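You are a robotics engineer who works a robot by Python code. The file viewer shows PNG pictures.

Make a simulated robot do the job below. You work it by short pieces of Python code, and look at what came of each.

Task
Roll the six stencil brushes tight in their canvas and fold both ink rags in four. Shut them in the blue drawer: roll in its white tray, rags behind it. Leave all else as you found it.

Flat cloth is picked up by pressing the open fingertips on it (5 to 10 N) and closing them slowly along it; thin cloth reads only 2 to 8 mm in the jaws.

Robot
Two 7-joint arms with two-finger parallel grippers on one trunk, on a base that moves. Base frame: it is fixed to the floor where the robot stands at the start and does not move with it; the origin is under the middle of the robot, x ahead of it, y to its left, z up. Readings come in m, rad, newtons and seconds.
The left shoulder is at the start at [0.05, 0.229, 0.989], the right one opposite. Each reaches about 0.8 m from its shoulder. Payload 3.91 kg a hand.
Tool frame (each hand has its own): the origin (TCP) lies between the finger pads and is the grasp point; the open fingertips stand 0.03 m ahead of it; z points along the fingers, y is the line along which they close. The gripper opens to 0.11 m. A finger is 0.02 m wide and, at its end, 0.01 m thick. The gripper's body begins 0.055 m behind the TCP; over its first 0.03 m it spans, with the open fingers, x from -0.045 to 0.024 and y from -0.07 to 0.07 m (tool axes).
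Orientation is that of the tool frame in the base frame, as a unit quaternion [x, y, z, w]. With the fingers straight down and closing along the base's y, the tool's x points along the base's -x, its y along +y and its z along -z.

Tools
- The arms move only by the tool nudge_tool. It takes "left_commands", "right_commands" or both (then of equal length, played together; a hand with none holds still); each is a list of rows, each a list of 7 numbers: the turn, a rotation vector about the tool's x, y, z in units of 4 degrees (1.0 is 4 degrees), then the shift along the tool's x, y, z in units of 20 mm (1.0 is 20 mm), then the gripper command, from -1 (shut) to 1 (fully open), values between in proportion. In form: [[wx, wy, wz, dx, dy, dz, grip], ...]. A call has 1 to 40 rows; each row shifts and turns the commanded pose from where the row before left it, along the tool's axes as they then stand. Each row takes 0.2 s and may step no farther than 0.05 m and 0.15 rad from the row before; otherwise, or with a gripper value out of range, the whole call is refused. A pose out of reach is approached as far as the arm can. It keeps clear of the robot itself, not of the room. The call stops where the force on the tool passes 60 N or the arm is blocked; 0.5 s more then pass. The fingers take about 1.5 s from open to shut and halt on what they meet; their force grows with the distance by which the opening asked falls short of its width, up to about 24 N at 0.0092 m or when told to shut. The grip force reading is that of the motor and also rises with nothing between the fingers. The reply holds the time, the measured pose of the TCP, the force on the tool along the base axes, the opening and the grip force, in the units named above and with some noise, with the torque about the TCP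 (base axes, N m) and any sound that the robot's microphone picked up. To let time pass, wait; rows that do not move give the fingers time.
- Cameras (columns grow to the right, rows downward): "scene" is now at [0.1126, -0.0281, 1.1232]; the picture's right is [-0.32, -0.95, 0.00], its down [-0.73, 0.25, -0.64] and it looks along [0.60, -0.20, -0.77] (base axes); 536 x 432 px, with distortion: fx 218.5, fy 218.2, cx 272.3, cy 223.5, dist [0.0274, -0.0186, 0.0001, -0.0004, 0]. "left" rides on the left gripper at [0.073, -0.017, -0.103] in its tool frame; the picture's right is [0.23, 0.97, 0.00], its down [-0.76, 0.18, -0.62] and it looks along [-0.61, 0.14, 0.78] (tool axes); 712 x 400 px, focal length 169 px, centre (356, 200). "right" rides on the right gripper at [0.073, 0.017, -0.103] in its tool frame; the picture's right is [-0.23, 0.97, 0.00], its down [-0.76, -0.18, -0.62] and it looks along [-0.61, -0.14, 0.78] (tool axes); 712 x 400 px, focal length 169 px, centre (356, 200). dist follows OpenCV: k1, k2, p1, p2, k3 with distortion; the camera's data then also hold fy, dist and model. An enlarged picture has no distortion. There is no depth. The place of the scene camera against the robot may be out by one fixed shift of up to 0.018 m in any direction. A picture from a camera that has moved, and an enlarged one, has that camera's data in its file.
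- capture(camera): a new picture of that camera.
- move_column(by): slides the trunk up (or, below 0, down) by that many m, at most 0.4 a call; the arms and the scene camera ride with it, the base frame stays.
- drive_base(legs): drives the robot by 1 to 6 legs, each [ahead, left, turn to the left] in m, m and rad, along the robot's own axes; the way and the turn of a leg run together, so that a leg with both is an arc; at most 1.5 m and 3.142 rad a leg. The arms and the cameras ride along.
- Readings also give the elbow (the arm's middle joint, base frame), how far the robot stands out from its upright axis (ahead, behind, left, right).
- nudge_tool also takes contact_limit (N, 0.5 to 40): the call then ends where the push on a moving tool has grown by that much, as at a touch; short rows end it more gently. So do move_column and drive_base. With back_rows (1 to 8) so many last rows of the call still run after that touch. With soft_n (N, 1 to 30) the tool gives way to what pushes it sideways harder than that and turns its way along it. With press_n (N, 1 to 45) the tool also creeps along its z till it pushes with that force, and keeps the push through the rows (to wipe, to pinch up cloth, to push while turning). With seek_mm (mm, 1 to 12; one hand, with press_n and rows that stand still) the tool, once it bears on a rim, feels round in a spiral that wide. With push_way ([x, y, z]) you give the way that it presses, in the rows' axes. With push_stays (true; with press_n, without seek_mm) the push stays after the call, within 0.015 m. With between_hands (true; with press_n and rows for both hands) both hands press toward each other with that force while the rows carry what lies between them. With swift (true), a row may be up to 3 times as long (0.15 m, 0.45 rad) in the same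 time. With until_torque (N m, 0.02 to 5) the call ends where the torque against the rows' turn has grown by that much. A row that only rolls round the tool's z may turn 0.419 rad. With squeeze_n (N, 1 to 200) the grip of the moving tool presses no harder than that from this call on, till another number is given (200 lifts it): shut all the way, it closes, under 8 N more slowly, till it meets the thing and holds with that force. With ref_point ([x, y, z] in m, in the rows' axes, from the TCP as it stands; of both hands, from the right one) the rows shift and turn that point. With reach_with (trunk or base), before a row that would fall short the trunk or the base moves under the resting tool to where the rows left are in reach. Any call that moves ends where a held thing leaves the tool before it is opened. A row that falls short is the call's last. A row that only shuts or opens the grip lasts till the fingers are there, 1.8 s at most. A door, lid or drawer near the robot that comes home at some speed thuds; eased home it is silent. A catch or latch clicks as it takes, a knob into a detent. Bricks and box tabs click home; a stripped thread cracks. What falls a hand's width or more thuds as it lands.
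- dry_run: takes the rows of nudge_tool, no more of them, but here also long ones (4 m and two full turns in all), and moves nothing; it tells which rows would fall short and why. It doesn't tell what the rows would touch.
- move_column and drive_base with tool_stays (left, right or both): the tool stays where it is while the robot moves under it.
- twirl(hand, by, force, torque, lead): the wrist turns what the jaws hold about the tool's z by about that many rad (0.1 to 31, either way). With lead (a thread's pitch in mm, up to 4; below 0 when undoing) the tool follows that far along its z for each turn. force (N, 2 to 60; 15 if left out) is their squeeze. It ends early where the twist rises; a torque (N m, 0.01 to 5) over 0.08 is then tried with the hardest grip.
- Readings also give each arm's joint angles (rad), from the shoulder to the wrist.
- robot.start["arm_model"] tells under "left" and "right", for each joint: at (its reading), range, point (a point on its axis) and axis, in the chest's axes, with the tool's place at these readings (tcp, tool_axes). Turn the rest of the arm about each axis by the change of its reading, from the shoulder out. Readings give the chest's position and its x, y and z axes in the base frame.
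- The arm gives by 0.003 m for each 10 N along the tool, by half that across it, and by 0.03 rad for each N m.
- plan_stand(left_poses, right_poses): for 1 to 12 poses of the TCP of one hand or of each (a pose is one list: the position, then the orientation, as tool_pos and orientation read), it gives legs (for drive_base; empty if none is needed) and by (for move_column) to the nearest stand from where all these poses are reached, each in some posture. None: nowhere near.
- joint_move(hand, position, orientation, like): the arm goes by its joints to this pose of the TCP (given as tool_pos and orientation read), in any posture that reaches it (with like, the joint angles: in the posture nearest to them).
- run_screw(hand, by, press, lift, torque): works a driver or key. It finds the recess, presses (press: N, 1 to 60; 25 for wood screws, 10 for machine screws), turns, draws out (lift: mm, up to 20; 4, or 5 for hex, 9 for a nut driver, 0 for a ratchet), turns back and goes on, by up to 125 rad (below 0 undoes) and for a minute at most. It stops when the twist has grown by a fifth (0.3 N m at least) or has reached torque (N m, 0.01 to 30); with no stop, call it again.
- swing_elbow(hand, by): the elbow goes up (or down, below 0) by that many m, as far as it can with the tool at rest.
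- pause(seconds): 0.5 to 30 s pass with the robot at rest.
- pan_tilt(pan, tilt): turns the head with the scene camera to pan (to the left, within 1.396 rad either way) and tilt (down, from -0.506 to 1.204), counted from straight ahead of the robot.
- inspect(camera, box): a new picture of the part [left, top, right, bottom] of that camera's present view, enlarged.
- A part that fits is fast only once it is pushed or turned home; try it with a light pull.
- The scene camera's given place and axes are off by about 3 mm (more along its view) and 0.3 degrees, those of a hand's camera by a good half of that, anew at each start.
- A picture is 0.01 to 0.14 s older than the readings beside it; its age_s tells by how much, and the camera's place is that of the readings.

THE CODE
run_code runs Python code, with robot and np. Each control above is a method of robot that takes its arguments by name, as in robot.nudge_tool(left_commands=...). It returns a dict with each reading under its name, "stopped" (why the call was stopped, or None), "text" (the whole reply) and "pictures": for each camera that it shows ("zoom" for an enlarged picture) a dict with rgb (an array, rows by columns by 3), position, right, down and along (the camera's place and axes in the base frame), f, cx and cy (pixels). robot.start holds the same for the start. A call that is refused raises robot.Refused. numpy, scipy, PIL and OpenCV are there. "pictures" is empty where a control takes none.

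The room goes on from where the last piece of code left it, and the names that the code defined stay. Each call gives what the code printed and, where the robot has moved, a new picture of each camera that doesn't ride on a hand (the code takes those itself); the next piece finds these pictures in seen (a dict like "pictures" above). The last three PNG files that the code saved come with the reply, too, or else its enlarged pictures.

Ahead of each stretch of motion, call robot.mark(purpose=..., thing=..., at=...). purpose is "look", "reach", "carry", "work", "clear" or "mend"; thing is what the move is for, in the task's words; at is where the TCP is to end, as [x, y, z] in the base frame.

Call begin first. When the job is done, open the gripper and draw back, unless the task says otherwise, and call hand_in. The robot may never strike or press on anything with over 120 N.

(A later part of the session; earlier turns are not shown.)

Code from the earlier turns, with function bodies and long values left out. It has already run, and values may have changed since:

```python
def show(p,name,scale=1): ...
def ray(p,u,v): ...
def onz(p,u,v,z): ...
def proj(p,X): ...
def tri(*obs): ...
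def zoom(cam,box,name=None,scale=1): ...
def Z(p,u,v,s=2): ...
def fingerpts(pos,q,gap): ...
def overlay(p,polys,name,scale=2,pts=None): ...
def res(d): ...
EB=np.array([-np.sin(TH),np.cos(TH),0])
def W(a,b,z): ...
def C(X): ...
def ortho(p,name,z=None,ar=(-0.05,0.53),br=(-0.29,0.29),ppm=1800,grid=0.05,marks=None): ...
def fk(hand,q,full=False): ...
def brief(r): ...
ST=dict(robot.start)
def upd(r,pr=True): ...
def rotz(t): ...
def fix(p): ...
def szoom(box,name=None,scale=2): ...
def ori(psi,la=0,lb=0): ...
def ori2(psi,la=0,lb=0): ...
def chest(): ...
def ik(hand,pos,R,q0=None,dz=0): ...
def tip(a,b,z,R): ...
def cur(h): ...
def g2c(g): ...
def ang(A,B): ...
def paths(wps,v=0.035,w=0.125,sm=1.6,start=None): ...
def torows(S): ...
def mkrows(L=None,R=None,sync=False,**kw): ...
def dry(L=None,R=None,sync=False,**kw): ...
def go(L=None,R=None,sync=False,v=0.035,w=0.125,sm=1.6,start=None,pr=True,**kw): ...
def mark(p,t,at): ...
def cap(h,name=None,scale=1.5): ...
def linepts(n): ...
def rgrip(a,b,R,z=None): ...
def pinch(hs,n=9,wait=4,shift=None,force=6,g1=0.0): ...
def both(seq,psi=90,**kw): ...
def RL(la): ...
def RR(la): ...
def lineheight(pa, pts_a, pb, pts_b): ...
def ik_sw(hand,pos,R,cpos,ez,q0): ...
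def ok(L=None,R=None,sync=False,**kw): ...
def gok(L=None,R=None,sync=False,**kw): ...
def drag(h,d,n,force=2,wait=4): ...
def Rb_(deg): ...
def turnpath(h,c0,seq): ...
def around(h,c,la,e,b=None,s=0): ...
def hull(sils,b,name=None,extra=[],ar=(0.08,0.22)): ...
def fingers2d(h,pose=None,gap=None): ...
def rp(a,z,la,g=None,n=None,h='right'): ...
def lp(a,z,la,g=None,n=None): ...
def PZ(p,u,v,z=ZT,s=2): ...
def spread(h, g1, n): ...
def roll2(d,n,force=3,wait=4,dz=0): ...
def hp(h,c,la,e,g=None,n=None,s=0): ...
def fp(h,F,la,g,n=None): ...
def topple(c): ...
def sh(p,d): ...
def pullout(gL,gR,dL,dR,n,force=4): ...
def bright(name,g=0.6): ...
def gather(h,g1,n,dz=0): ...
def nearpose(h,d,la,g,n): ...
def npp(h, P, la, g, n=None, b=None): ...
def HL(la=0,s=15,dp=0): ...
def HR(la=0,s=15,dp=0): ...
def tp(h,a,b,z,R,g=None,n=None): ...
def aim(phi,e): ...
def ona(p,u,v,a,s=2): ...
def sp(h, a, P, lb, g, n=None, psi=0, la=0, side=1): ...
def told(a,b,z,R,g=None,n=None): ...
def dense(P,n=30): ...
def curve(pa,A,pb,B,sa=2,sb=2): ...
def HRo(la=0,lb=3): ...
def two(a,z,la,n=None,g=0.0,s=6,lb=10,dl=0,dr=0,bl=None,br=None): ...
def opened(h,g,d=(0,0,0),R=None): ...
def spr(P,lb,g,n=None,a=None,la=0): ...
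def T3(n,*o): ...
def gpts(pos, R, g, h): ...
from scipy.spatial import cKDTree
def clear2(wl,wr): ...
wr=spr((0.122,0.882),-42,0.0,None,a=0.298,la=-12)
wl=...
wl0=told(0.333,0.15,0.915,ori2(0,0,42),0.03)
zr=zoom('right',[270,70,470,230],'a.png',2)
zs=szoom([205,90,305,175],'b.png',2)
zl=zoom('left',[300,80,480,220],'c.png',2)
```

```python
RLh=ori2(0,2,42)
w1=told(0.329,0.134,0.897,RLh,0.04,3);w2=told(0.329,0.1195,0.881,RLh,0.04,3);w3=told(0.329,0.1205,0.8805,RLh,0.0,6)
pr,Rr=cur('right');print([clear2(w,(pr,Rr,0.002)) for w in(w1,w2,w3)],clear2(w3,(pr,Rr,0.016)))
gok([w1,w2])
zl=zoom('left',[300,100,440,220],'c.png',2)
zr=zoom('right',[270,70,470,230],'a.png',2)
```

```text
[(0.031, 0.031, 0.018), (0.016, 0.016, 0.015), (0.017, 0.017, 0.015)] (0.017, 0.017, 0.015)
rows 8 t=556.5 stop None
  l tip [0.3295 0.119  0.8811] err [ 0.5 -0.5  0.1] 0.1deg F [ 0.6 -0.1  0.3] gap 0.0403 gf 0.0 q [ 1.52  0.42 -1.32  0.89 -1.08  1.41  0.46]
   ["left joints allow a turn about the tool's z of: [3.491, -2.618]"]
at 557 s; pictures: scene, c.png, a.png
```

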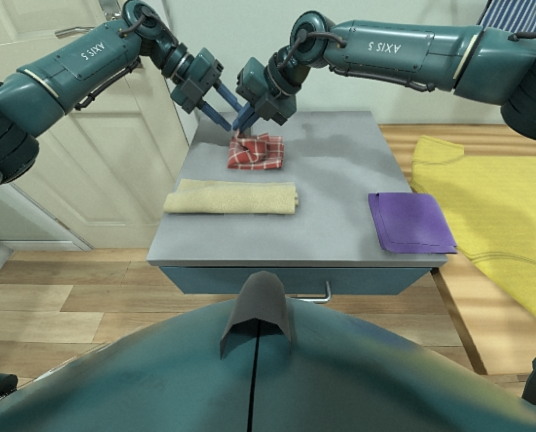

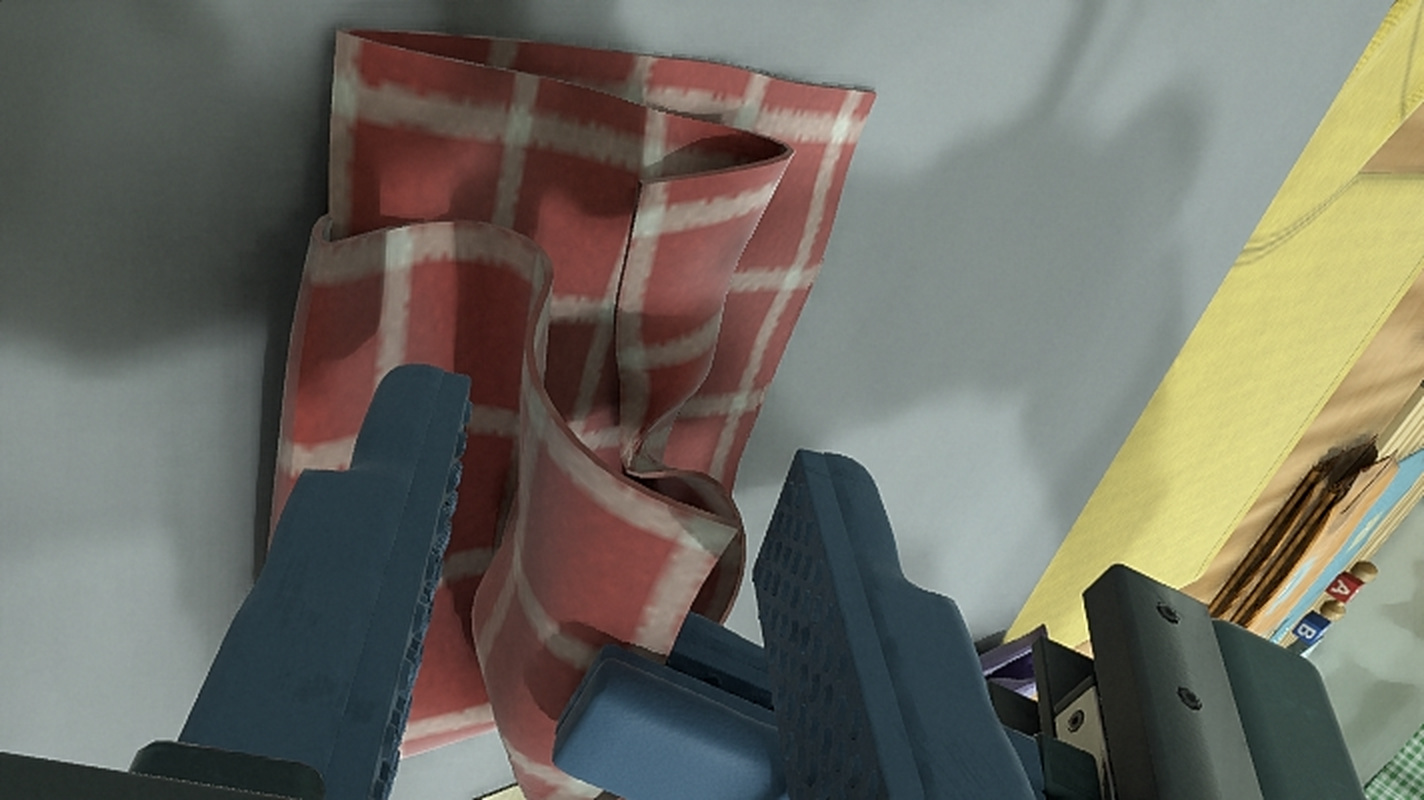

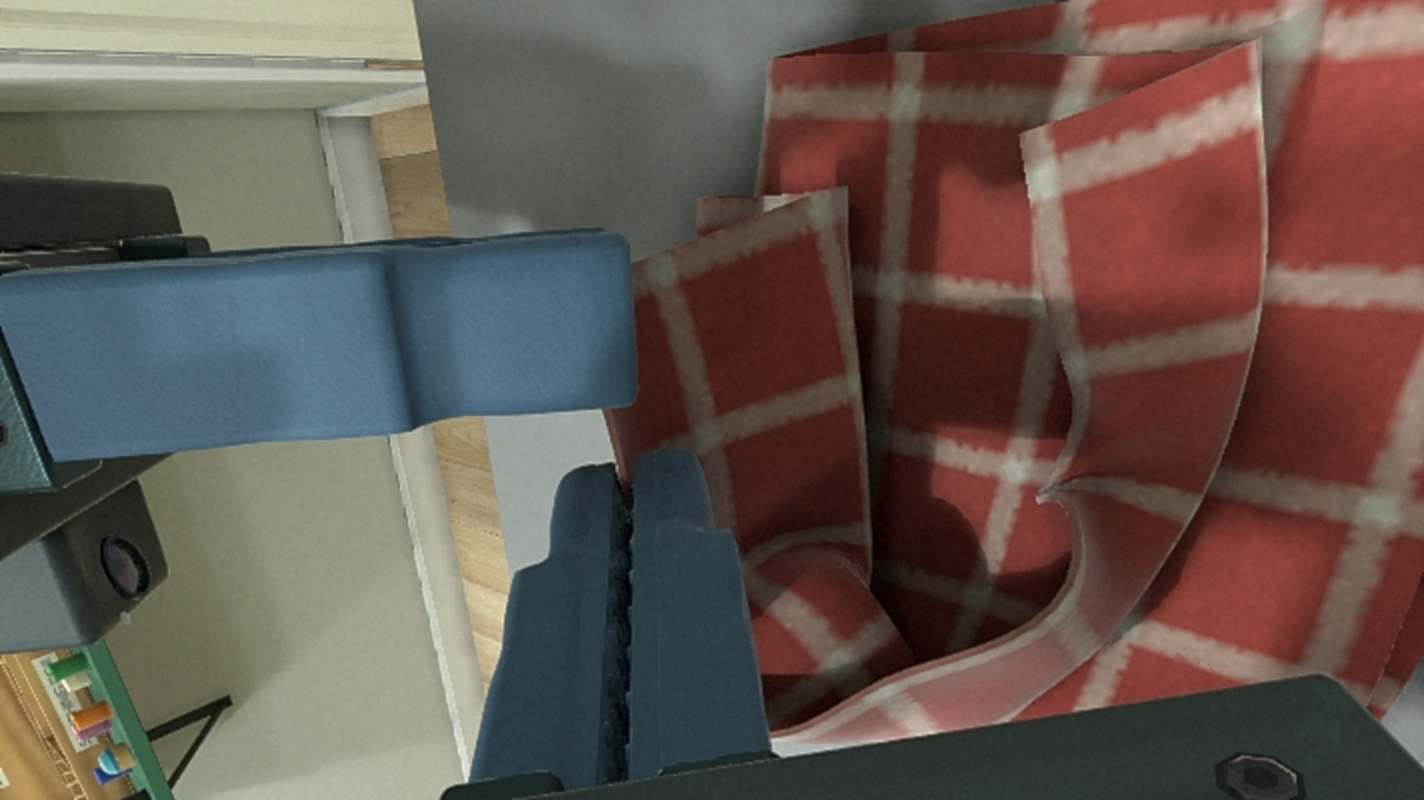

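```python
w3=told(0.3265,0.1195,0.8805,RLh,0.0,5)
pr,Rr=cur('right')
print(clear2(w3,(pr,Rr,0.016)))
gok([w3,w3[:3]+(2,)],[(pr,Rr,0.0,4),(pr,Rr,0.016,3)],sm=1.0)
if ST['left_finger_gap']>0.0008:
    gok(None,[(pr-0.025*Rr[:,2],Rr,0.02,3),told(0.285,0.075,0.895,ori2(0,-5,-25),0.04,4)])
zl=zoom('left',[300,80,460,220],'c.png',2)
zr=zoom('right',[240,50,440,230],'a.png',2)
zs=szoom([205,90,305,175],'b.png',2)
```

```text
(0.014, 0.014, 0.012)
rows 8 t=565.2 stop None
  l tip [0.3264 0.1201 0.8808] err [-0.1  0.6  0.3] 0.1deg F [ 0.4 -0.4  0.2] gap 0.0019 gf 23.6 q [ 1.52  0.43 -1.32  0.91 -1.08  1.41  0.47]
  r tip [0.2946 0.1219 0.8788] err [-0.   0.1  0.2] 0.0deg F [-1.2 -0.3  0.2] gap 0.0166 gf 0.1 q [ 1.7   0.29 -1.71  1.25 -1.06  0.83  0.72]
   ["left joints allow a turn about the tool's z of: [3.491, -2.618]", "right joints allow a turn about the tool's z of: [2.967, -3.665]"]
rows 9 t=567.5 stop None
  r tip [0.2856 0.0744 0.8952] err [ 0.5 -0.5  0.2] 0.1deg F [-0.8 -0.   0.4] gap 0.0386 gf 0.0 q [ 1.85  0.23 -1.79  1.15 -1.04  1.16  0.83]
   ["right joints allow a turn about the tool's z of: [2.618, -3.84]"]
at 567 s; pictures: scene, c.png, a.png, b.png
```

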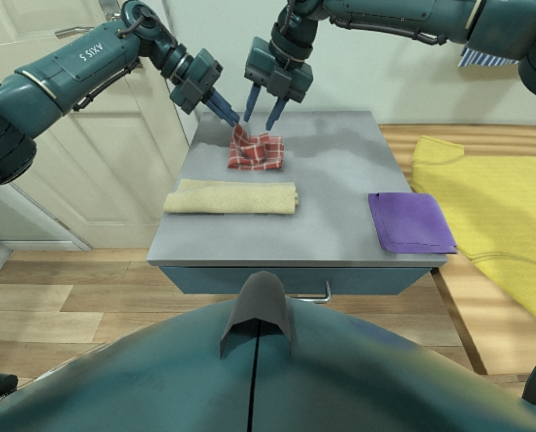

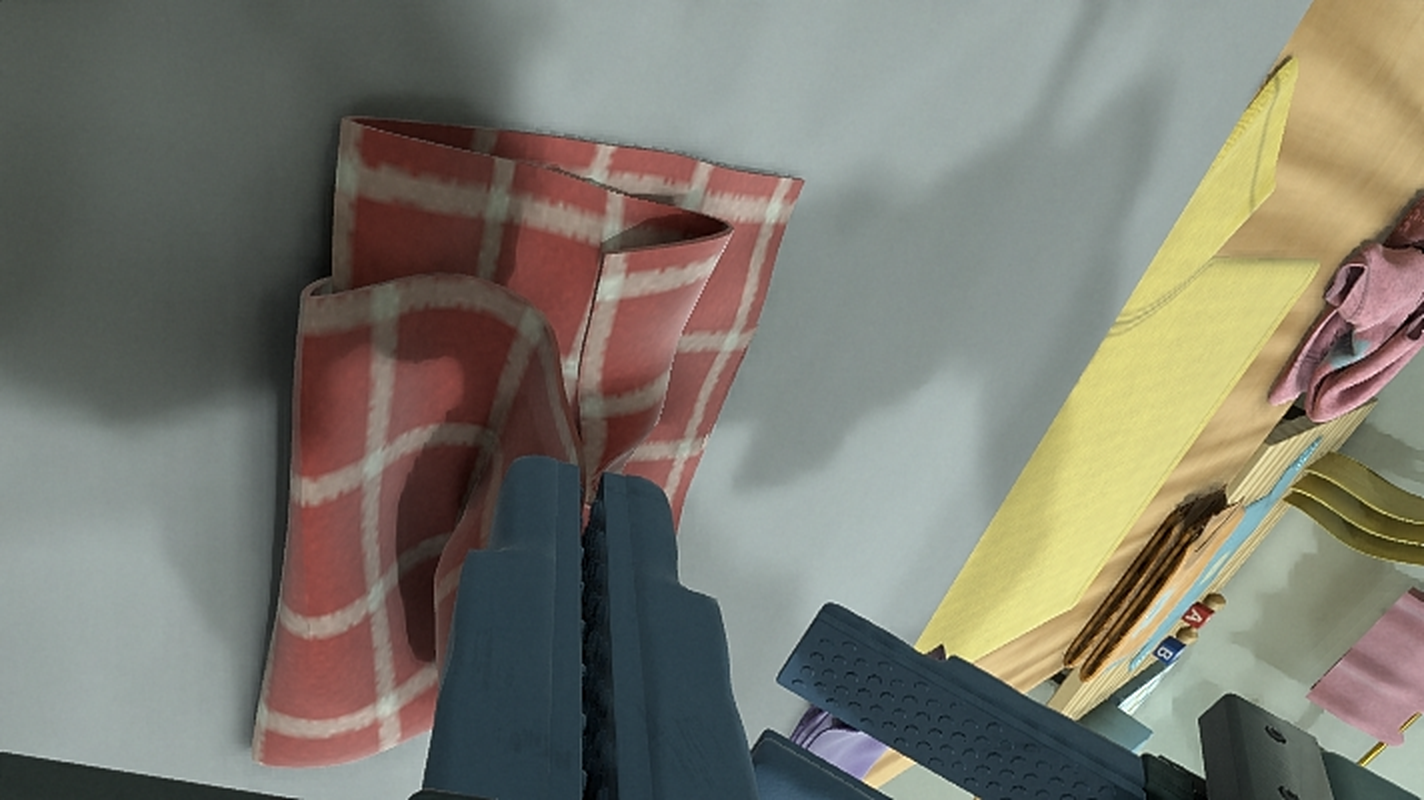

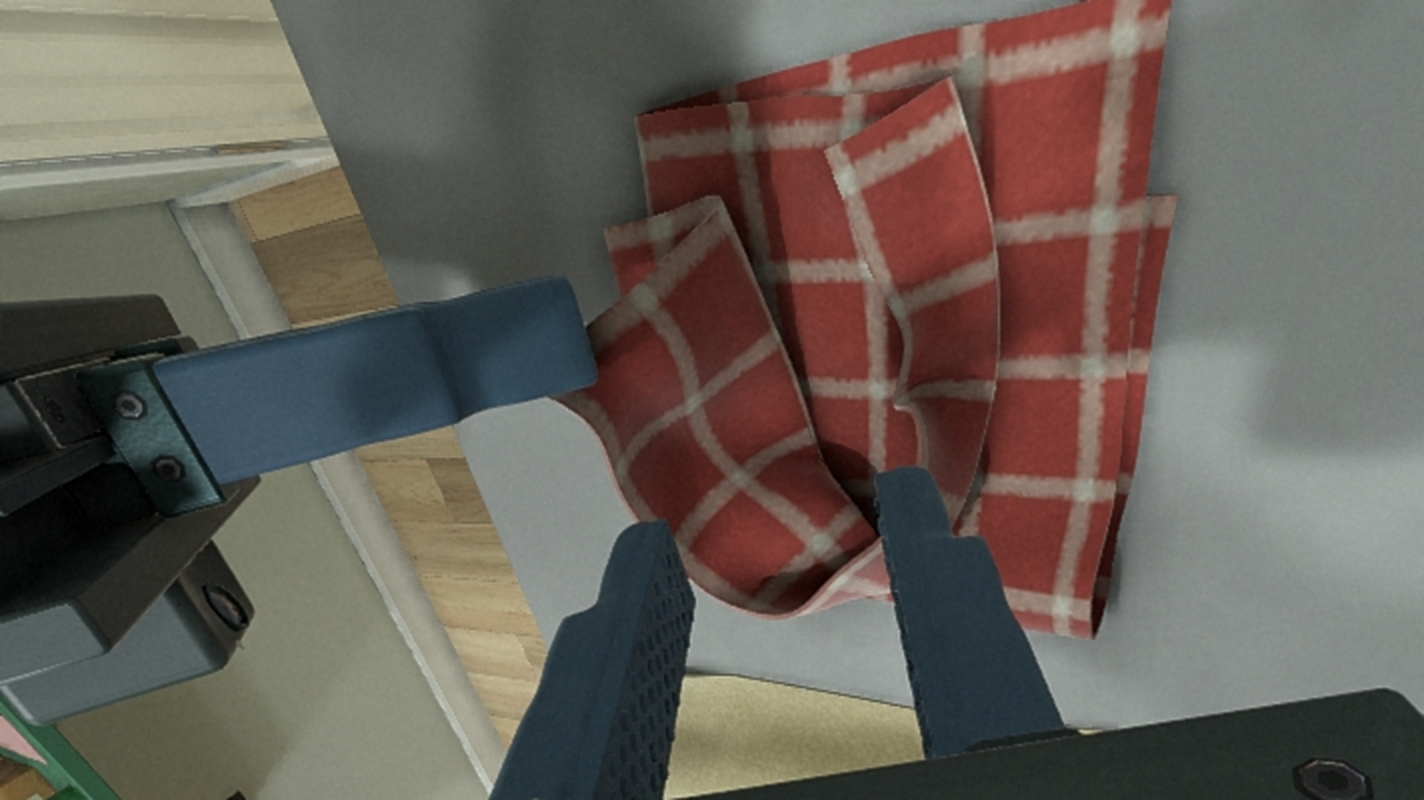

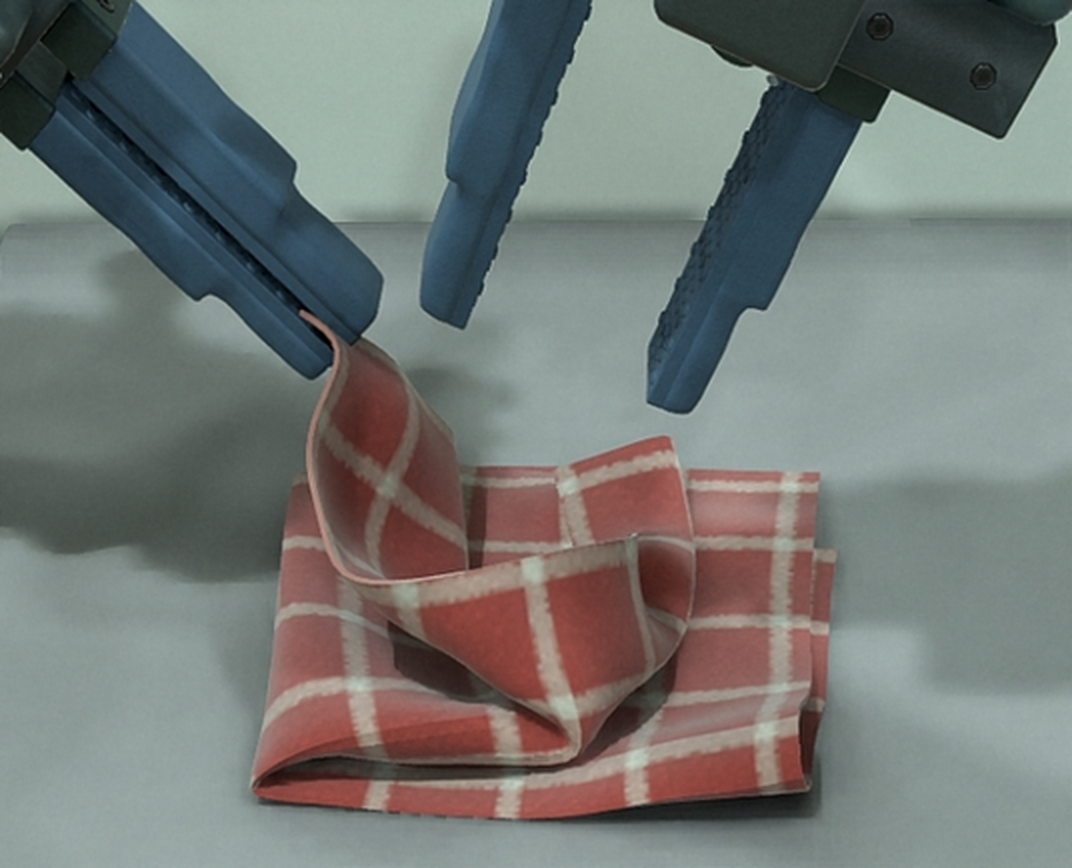

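```python
def rl(a,b,z,lb=-6,g=0.04,n=None,psi=0):
    # right hand by the tip edge of its left pad, told frame
    R=ori2(psi,0,lb);y=R[:,1]*np.sign(R[:,1]@EB)
    w=(W(a,b,z)-y*g/2-0.03*R[:,2],R,g);return w+(n,) if n else w
print('mouth',[PZ(zr,u,v,z_) for u,v,z_ in[(895,403,0.838),(822,450,0.83),(875,535,0.83),(878,390,0.827),(880,470,0.827)]])
wl=told(0.3265,0.133,0.878,RLh,0.0,4)
for w in(rl(0.286,0.070,0.831),rl(0.32,0.05,0.831),rl(0.35,0.045,0.831)):print(clear2(wl,w),np.round(ik('right',*w[:2])[0],2))
mark('mend','red rag, turn the tucked strip out',rl(0.286,0.070,0.831)[0])
gok([wl],[rl(0.285,0.072,0.872,-10,0.04,3),rl(0.284,0.072,0.848,-6,0.04,3)])
zl=zoom('left',[320,80,460,220],'c.png',2)
zr=zoom('right',[240,70,440,230],'a.png',2)
zs=szoom([215,110,295,175],'b.png',2)
```

```text
mouth [array([0.2945, 0.0704, 0.838 ]), array([0.2806, 0.0961, 0.83  ]), array([0.2549, 0.0839, 0.83  ]), array([0.2948, 0.0787, 0.827 ]), array([0.2732, 0.081 , 0.827 ])]
(0.038, 0.031, 0.047) [ 1.8   0.04 -1.93  0.95 -1.1   1.36  0.83]
(0.058, 0.045, 0.063) [ 1.75 -0.01 -1.92  0.71 -1.1   1.42  0.67]
(0.063, 0.049, 0.067) [ 1.65 -0.25 -1.87  0.13 -1.15  1.56  0.38]
rows 8 t=569.5 stop None
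  l tip [0.3266 0.1332 0.8777] err [ 0.1  0.2 -0.3] 0.1deg F [ 0.3 -0.5  0.1] gap 0.0019 gf 24.3 q [ 1.51  0.45 -1.32  0.91 -1.08  1.42  0.45]
  r tip [0.2837 0.0531 0.8456] err [-0.2  1.  -0.3] 0.2deg F [-1.  -0.3  0.6] gap 0.0386 gf 0.0 q [ 1.83  0.04 -1.91  0.94 -1.09  1.39  0.83]
   ["left joints allow a turn about the tool's z of: [3.491, -2.618]", "right joints allow a turn about the tool's z of: [2.269, -3.84]"]
at 569 s; pictures: scene, c.png, a.png, b.png
```

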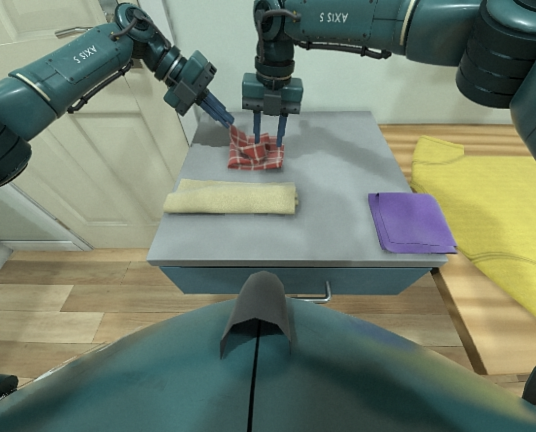

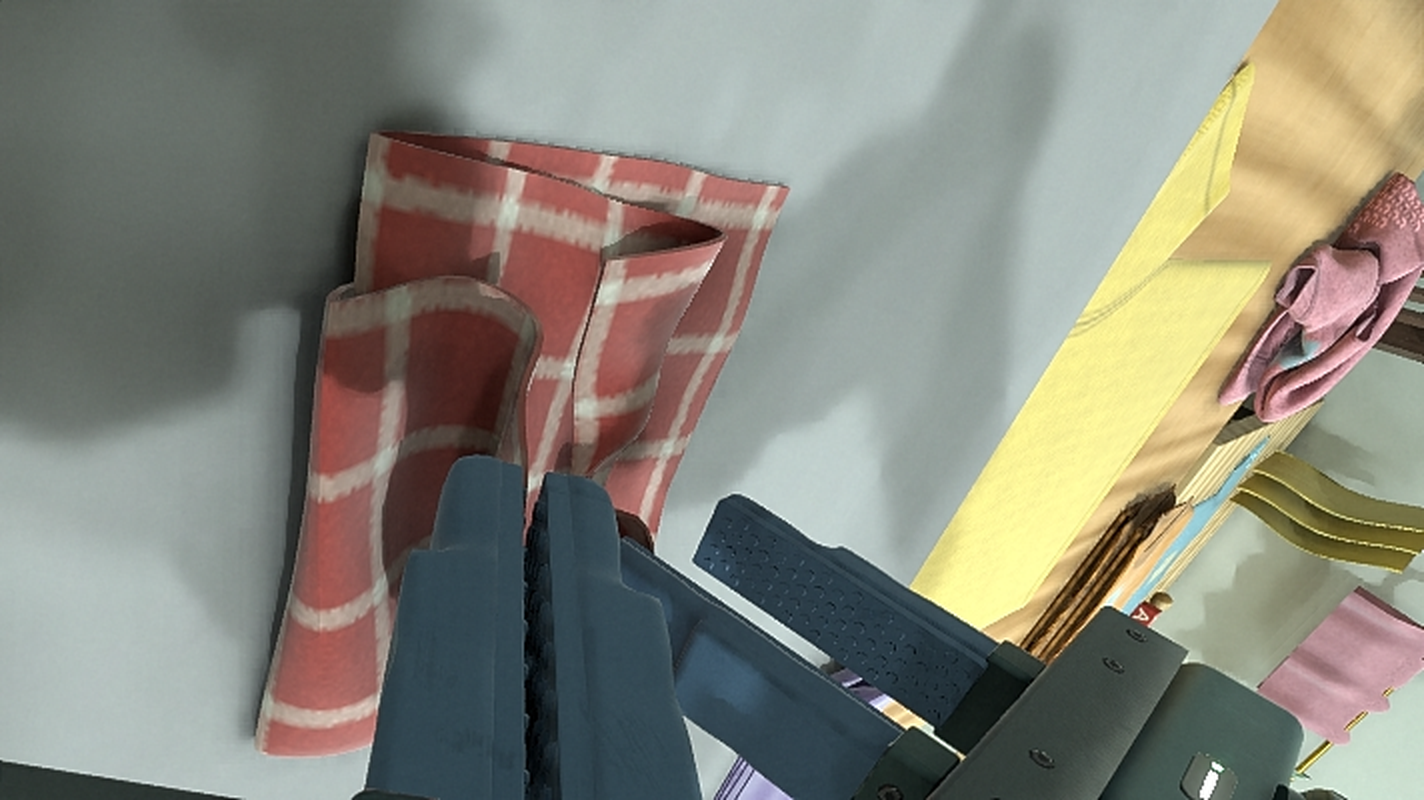

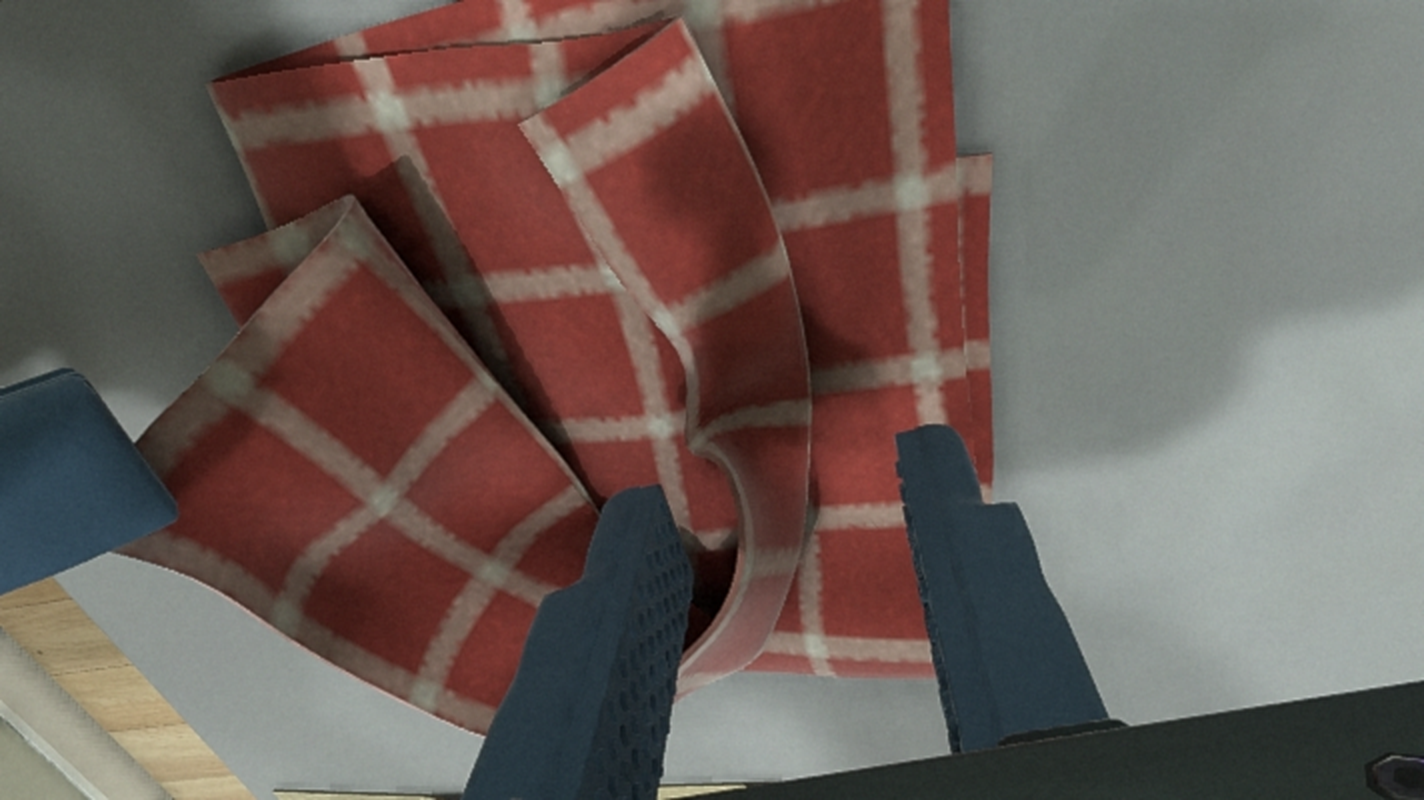

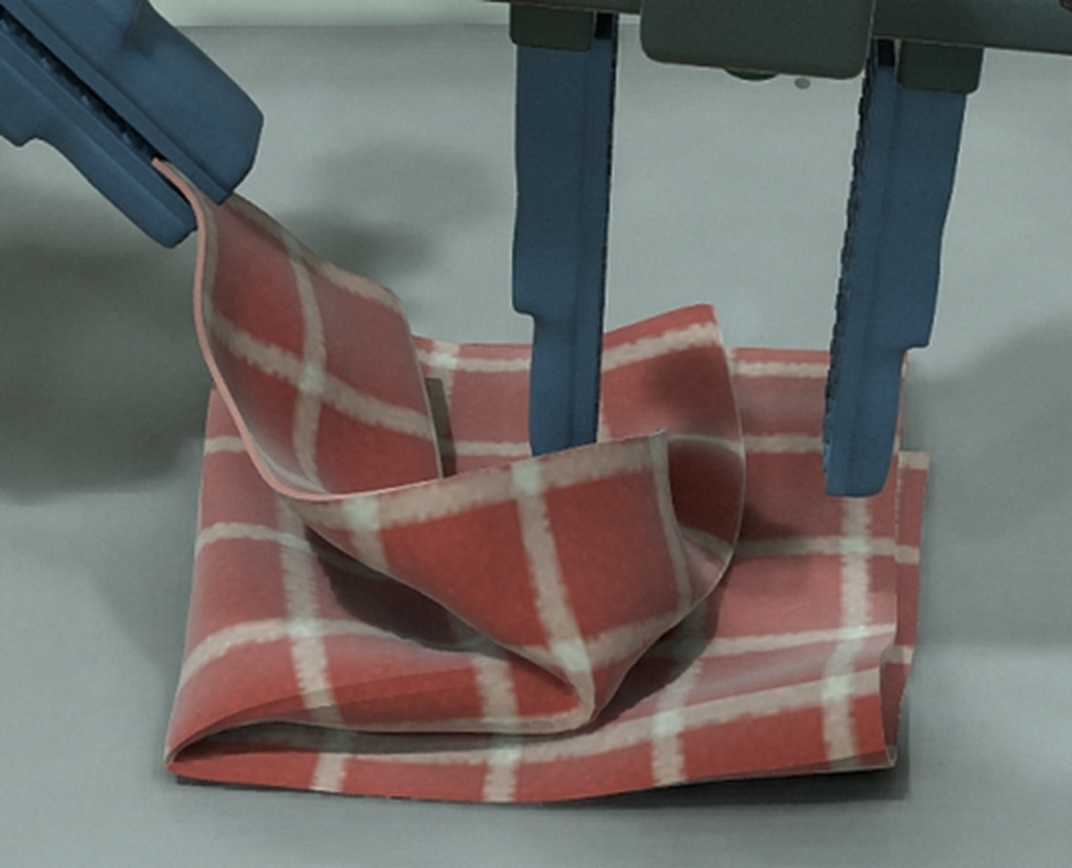

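```python
gok(None,[rl(0.281,0.068,0.832,-6,0.04,3),rl(0.284,0.055,0.831,-6,0.04,2),rl(0.303,0.048,0.831,-6,0.04,4)],sm=1.0)
zl=zoom('left',[320,80,460,220],'c.png',2)
zr=zoom('right',[240,70,440,230],'a.png',2)
zs=szoom([215,110,295,175],'b.png',2)
```

```text
rows 10 t=571.8 stop None
  r tip [0.3031 0.028  0.8296] err [ 0.2 -0.2  0.7] 0.2deg F [-0.8 -0.4  0.6] gap 0.0386 gf 0.2 q [ 1.78  0.06 -1.92  0.87 -1.11  1.39  0.74]
   ["right joints allow a turn about the tool's z of: [2.443, -3.665]"]
at 572 s; pictures: scene, c.png, a.png, b.png
```

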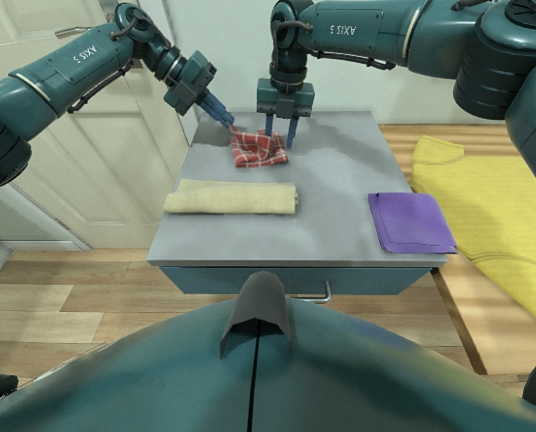

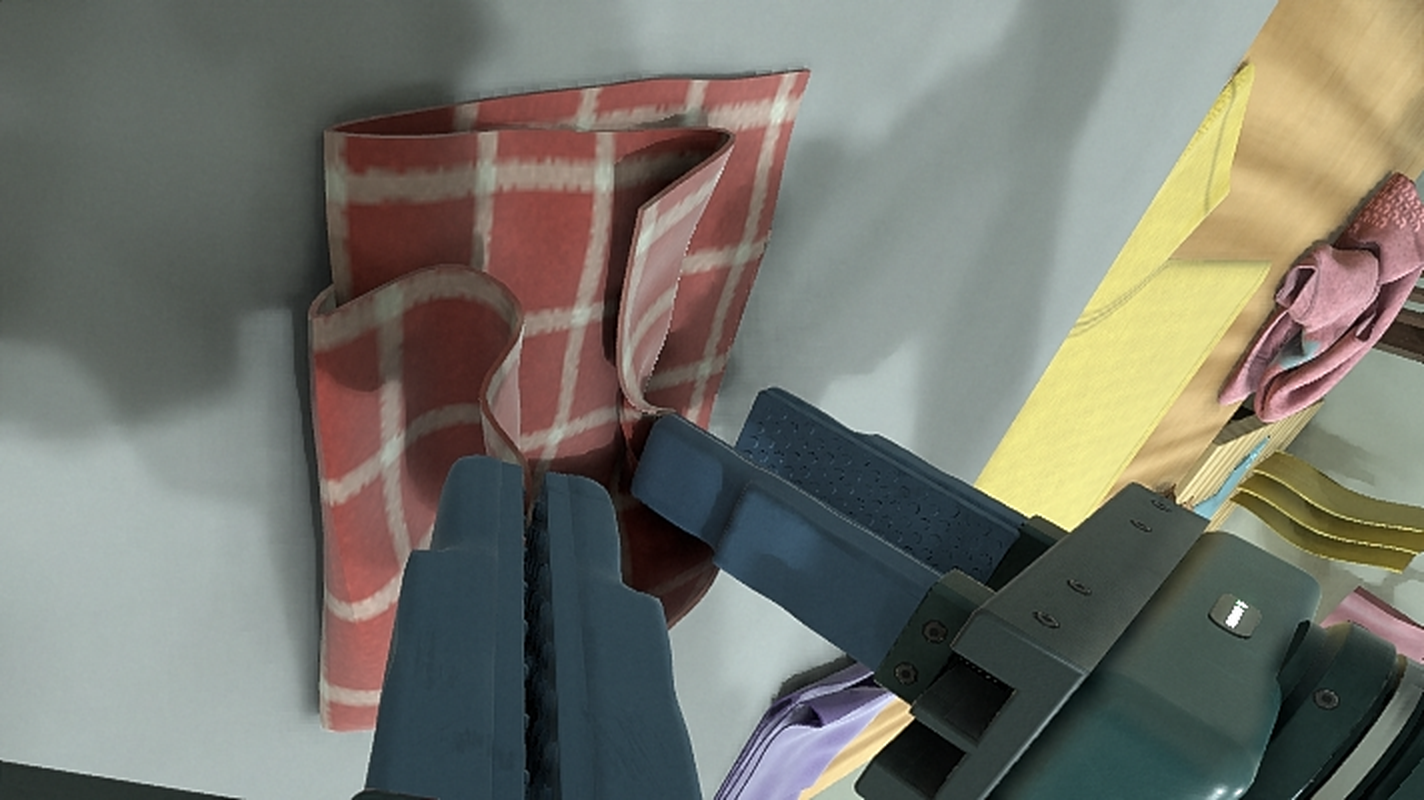

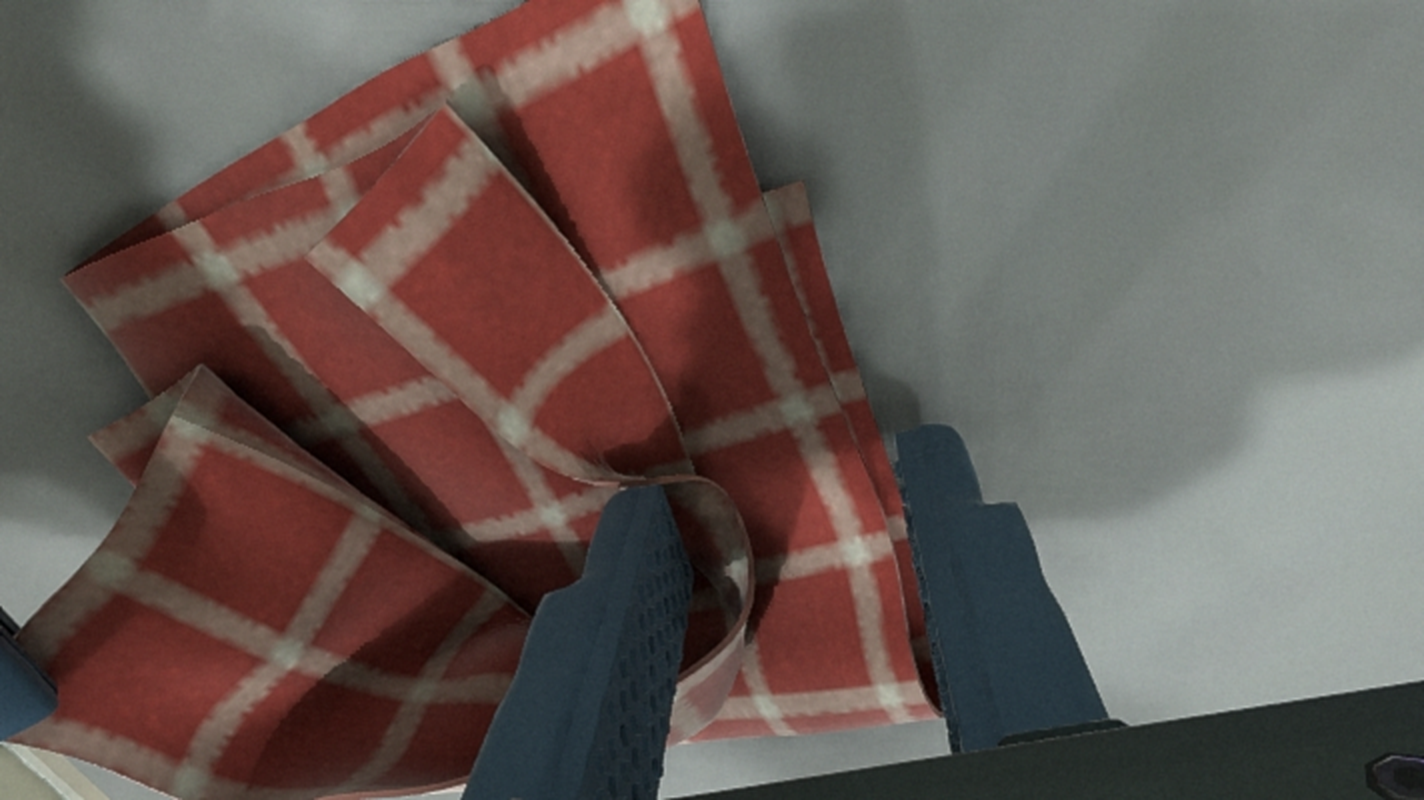

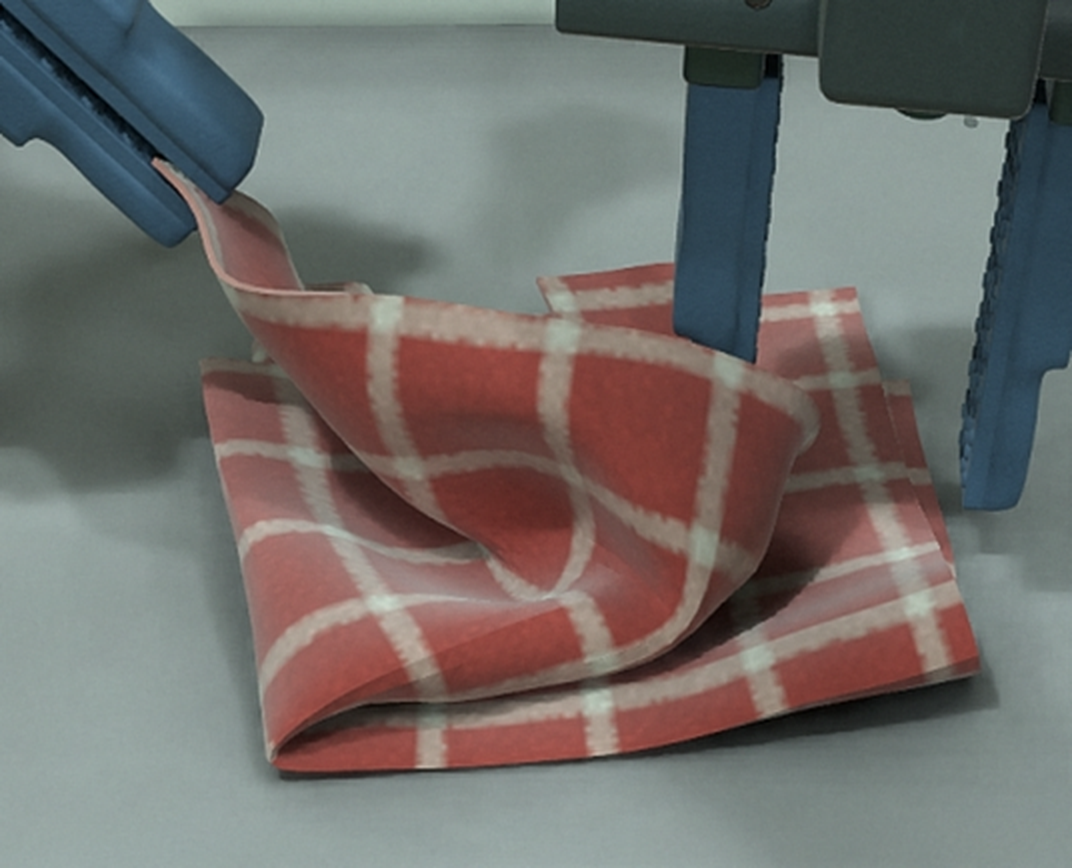

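```python
T3('flap corner',Z(zr,310,260),Z(zl,640,207))
T3('flap cross',Z(zr,357,287),Z(zl,645,240))
T3('flap r1',Z(zr,512,425),Z(zl,630,345))
T3('hinge far',Z(zr,448,104),Z(zl,731,133))
T3('base k2 r2',Z(zr,552,517),Z(zl,563,437))
T3('base k1',Z(zr,213,268),Z(zl,485,178))
T3('top fold far',Z(zr,200,366),Z(zl,520,310))
T3('layer2 st',Z(zr,648,12),Z(zl,783,110))
print([PZ(zr,u,v,0.835) for u,v in[(330,450),(460,550),(530,610)]])
print('hinge',[PZ(zr,u,v,0.83) for u,v in[(560,230),(625,315),(690,450)]])
```

```text
flap corner [0.3614 0.0837 0.8419] [0.0005, 0.0005]
flap cross [0.3561 0.0792 0.8417] [0.0001, 0.0001]
flap r1 [0.3319 0.0677 0.8381] [0.0009, 0.0009]
hinge far [0.3739 0.0573 0.8368] [0.0005, 0.0005]
base k2 r2 [0.3093 0.0728 0.8314] [0.001, 0.001]
base k1 [0.3613 0.1103 0.8286] [0.0001, 0.0001]
top fold far [0.3481 0.1105 0.8438] [0.003, 0.003]
layer2 st [0.3773 0.0305 0.8286] [0.0008, 0.0008]
[array([0.3315, 0.1042, 0.835 ]), array([0.3085, 0.0909, 0.835 ]), array([0.2932, 0.0835, 0.835 ])]
hinge [array([0.3552, 0.0517, 0.83  ]), array([0.3417, 0.0465, 0.83  ]), array([0.318 , 0.0434, 0.83  ])]
at 572 s; pictures: none, as the robot has not moved
```

```python
def rl(a,b,z,lb=-6,g=0.04,n=None,psi=0,la=0):
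    R=ori2(psi,la,lb);y=R[:,1]*np.sign(R[:,1]@EB)
    w=(W(a,b,z)-y*g/2-0.03*R[:,2],R,g);return w+(n,) if n else w
Rp=[rl(0.301,0.060,0.832,-3,0.056,3,la=-3),rl(0.303,0.073,0.832,-1,0.068,2,la=-5),rl(0.324,0.084,0.832,0,0.072,3,la=-8),rl(0.340,0.088,0.8315,0,0.072,2,la=-10)]
pl_,Rl_=cur('left');print([clear2((pl_,Rl_,0.002),w) for w in Rp],np.round(ik('right',*Rp[-1][:2])[0],2))
gok(None,Rp,sm=1.0)
zl=zoom('left',[320,80,460,220],'c.png',2)
zr=zoom('right',[220,70,420,230],'a.png',2)
```

```text
[(0.048, 0.039, 0.05), (0.036, 0.031, 0.036), (0.024, 0.021, 0.022), (0.02, 0.016, 0.018)] [ 1.79 -0.1  -1.99  0.71 -1.21  1.33  0.77]
rows 11 t=574.4 stop None
  r tip [0.3401 0.0514 0.831 ] err [ 0.1 -0.4 -0.4] 0.3deg F [-1.  -0.5  0.2] gap 0.0718 gf 0.0 q [ 1.78 -0.11 -1.98  0.7  -1.22  1.34  0.77]
   ["right joints allow a turn about the tool's z of: [2.269, -3.665]"]
at 574 s; pictures: scene, c.png, a.png
```

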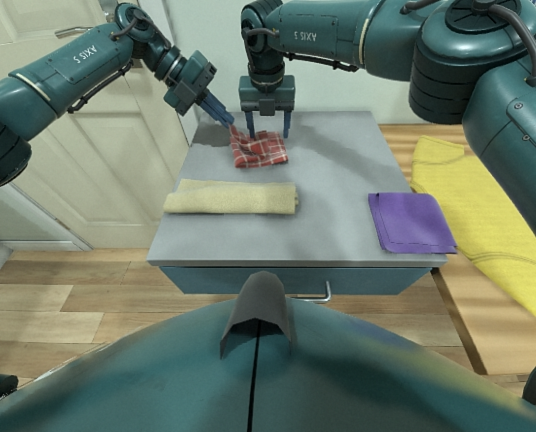

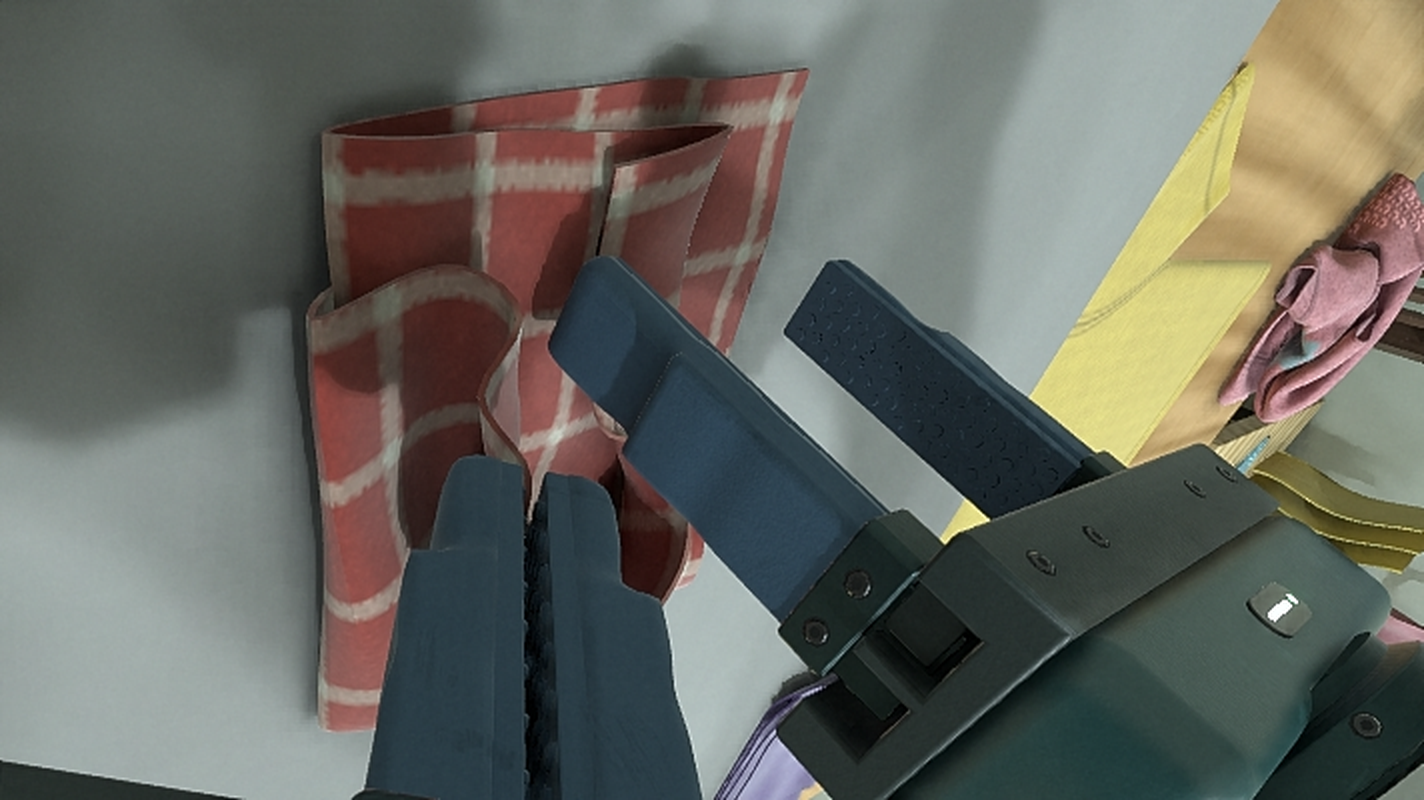

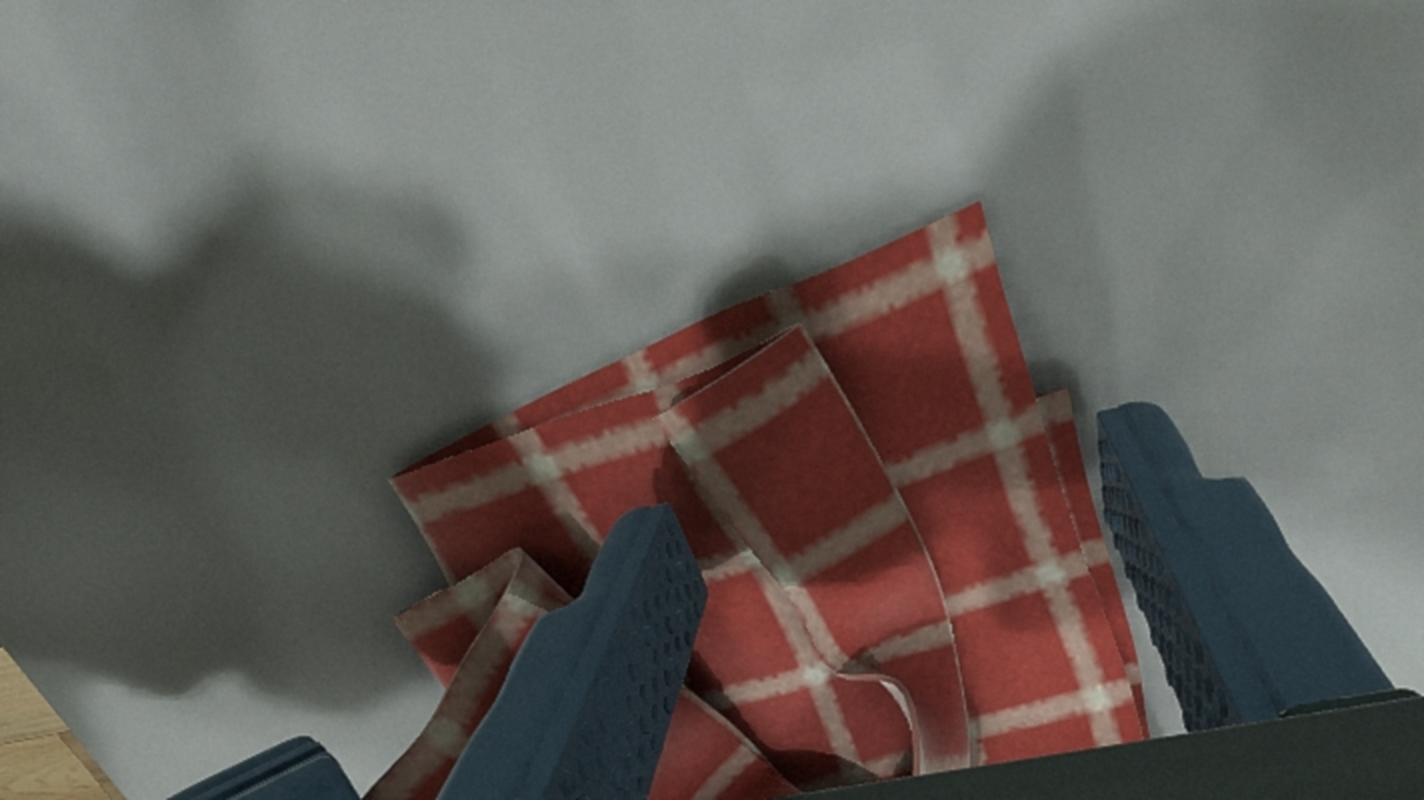

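```python
gok(None,[rl(0.343,0.087,0.827,0,0.072,2,la=-8,psi=8),rl(0.346,0.074,0.827,0,0.072,3,la=-8,psi=14),rl(0.350,0.061,0.8275,0,0.072,3,la=-8,psi=14)],sm=1.0)
zl=zoom('left',[320,80,460,220],'c.png',2)
zr=zoom('right',[220,70,420,230],'a.png',2)
zs=szoom([215,110,305,175],'b.png',2)
```

```text
rows 9 t=576.5 stop None
  r tip [0.3586 0.0267 0.8288] err [-0.1  0.5  0.1] 0.4deg F [-1.1 -0.3  0.4] gap 0.0718 gf 0.1 q [ 1.73 -0.12 -1.96  0.54 -1.22  1.39  0.38]
   ["right joints allow a turn about the tool's z of: [2.618, -3.316]"]
at 577 s; pictures: scene, c.png, a.png, b.png
```

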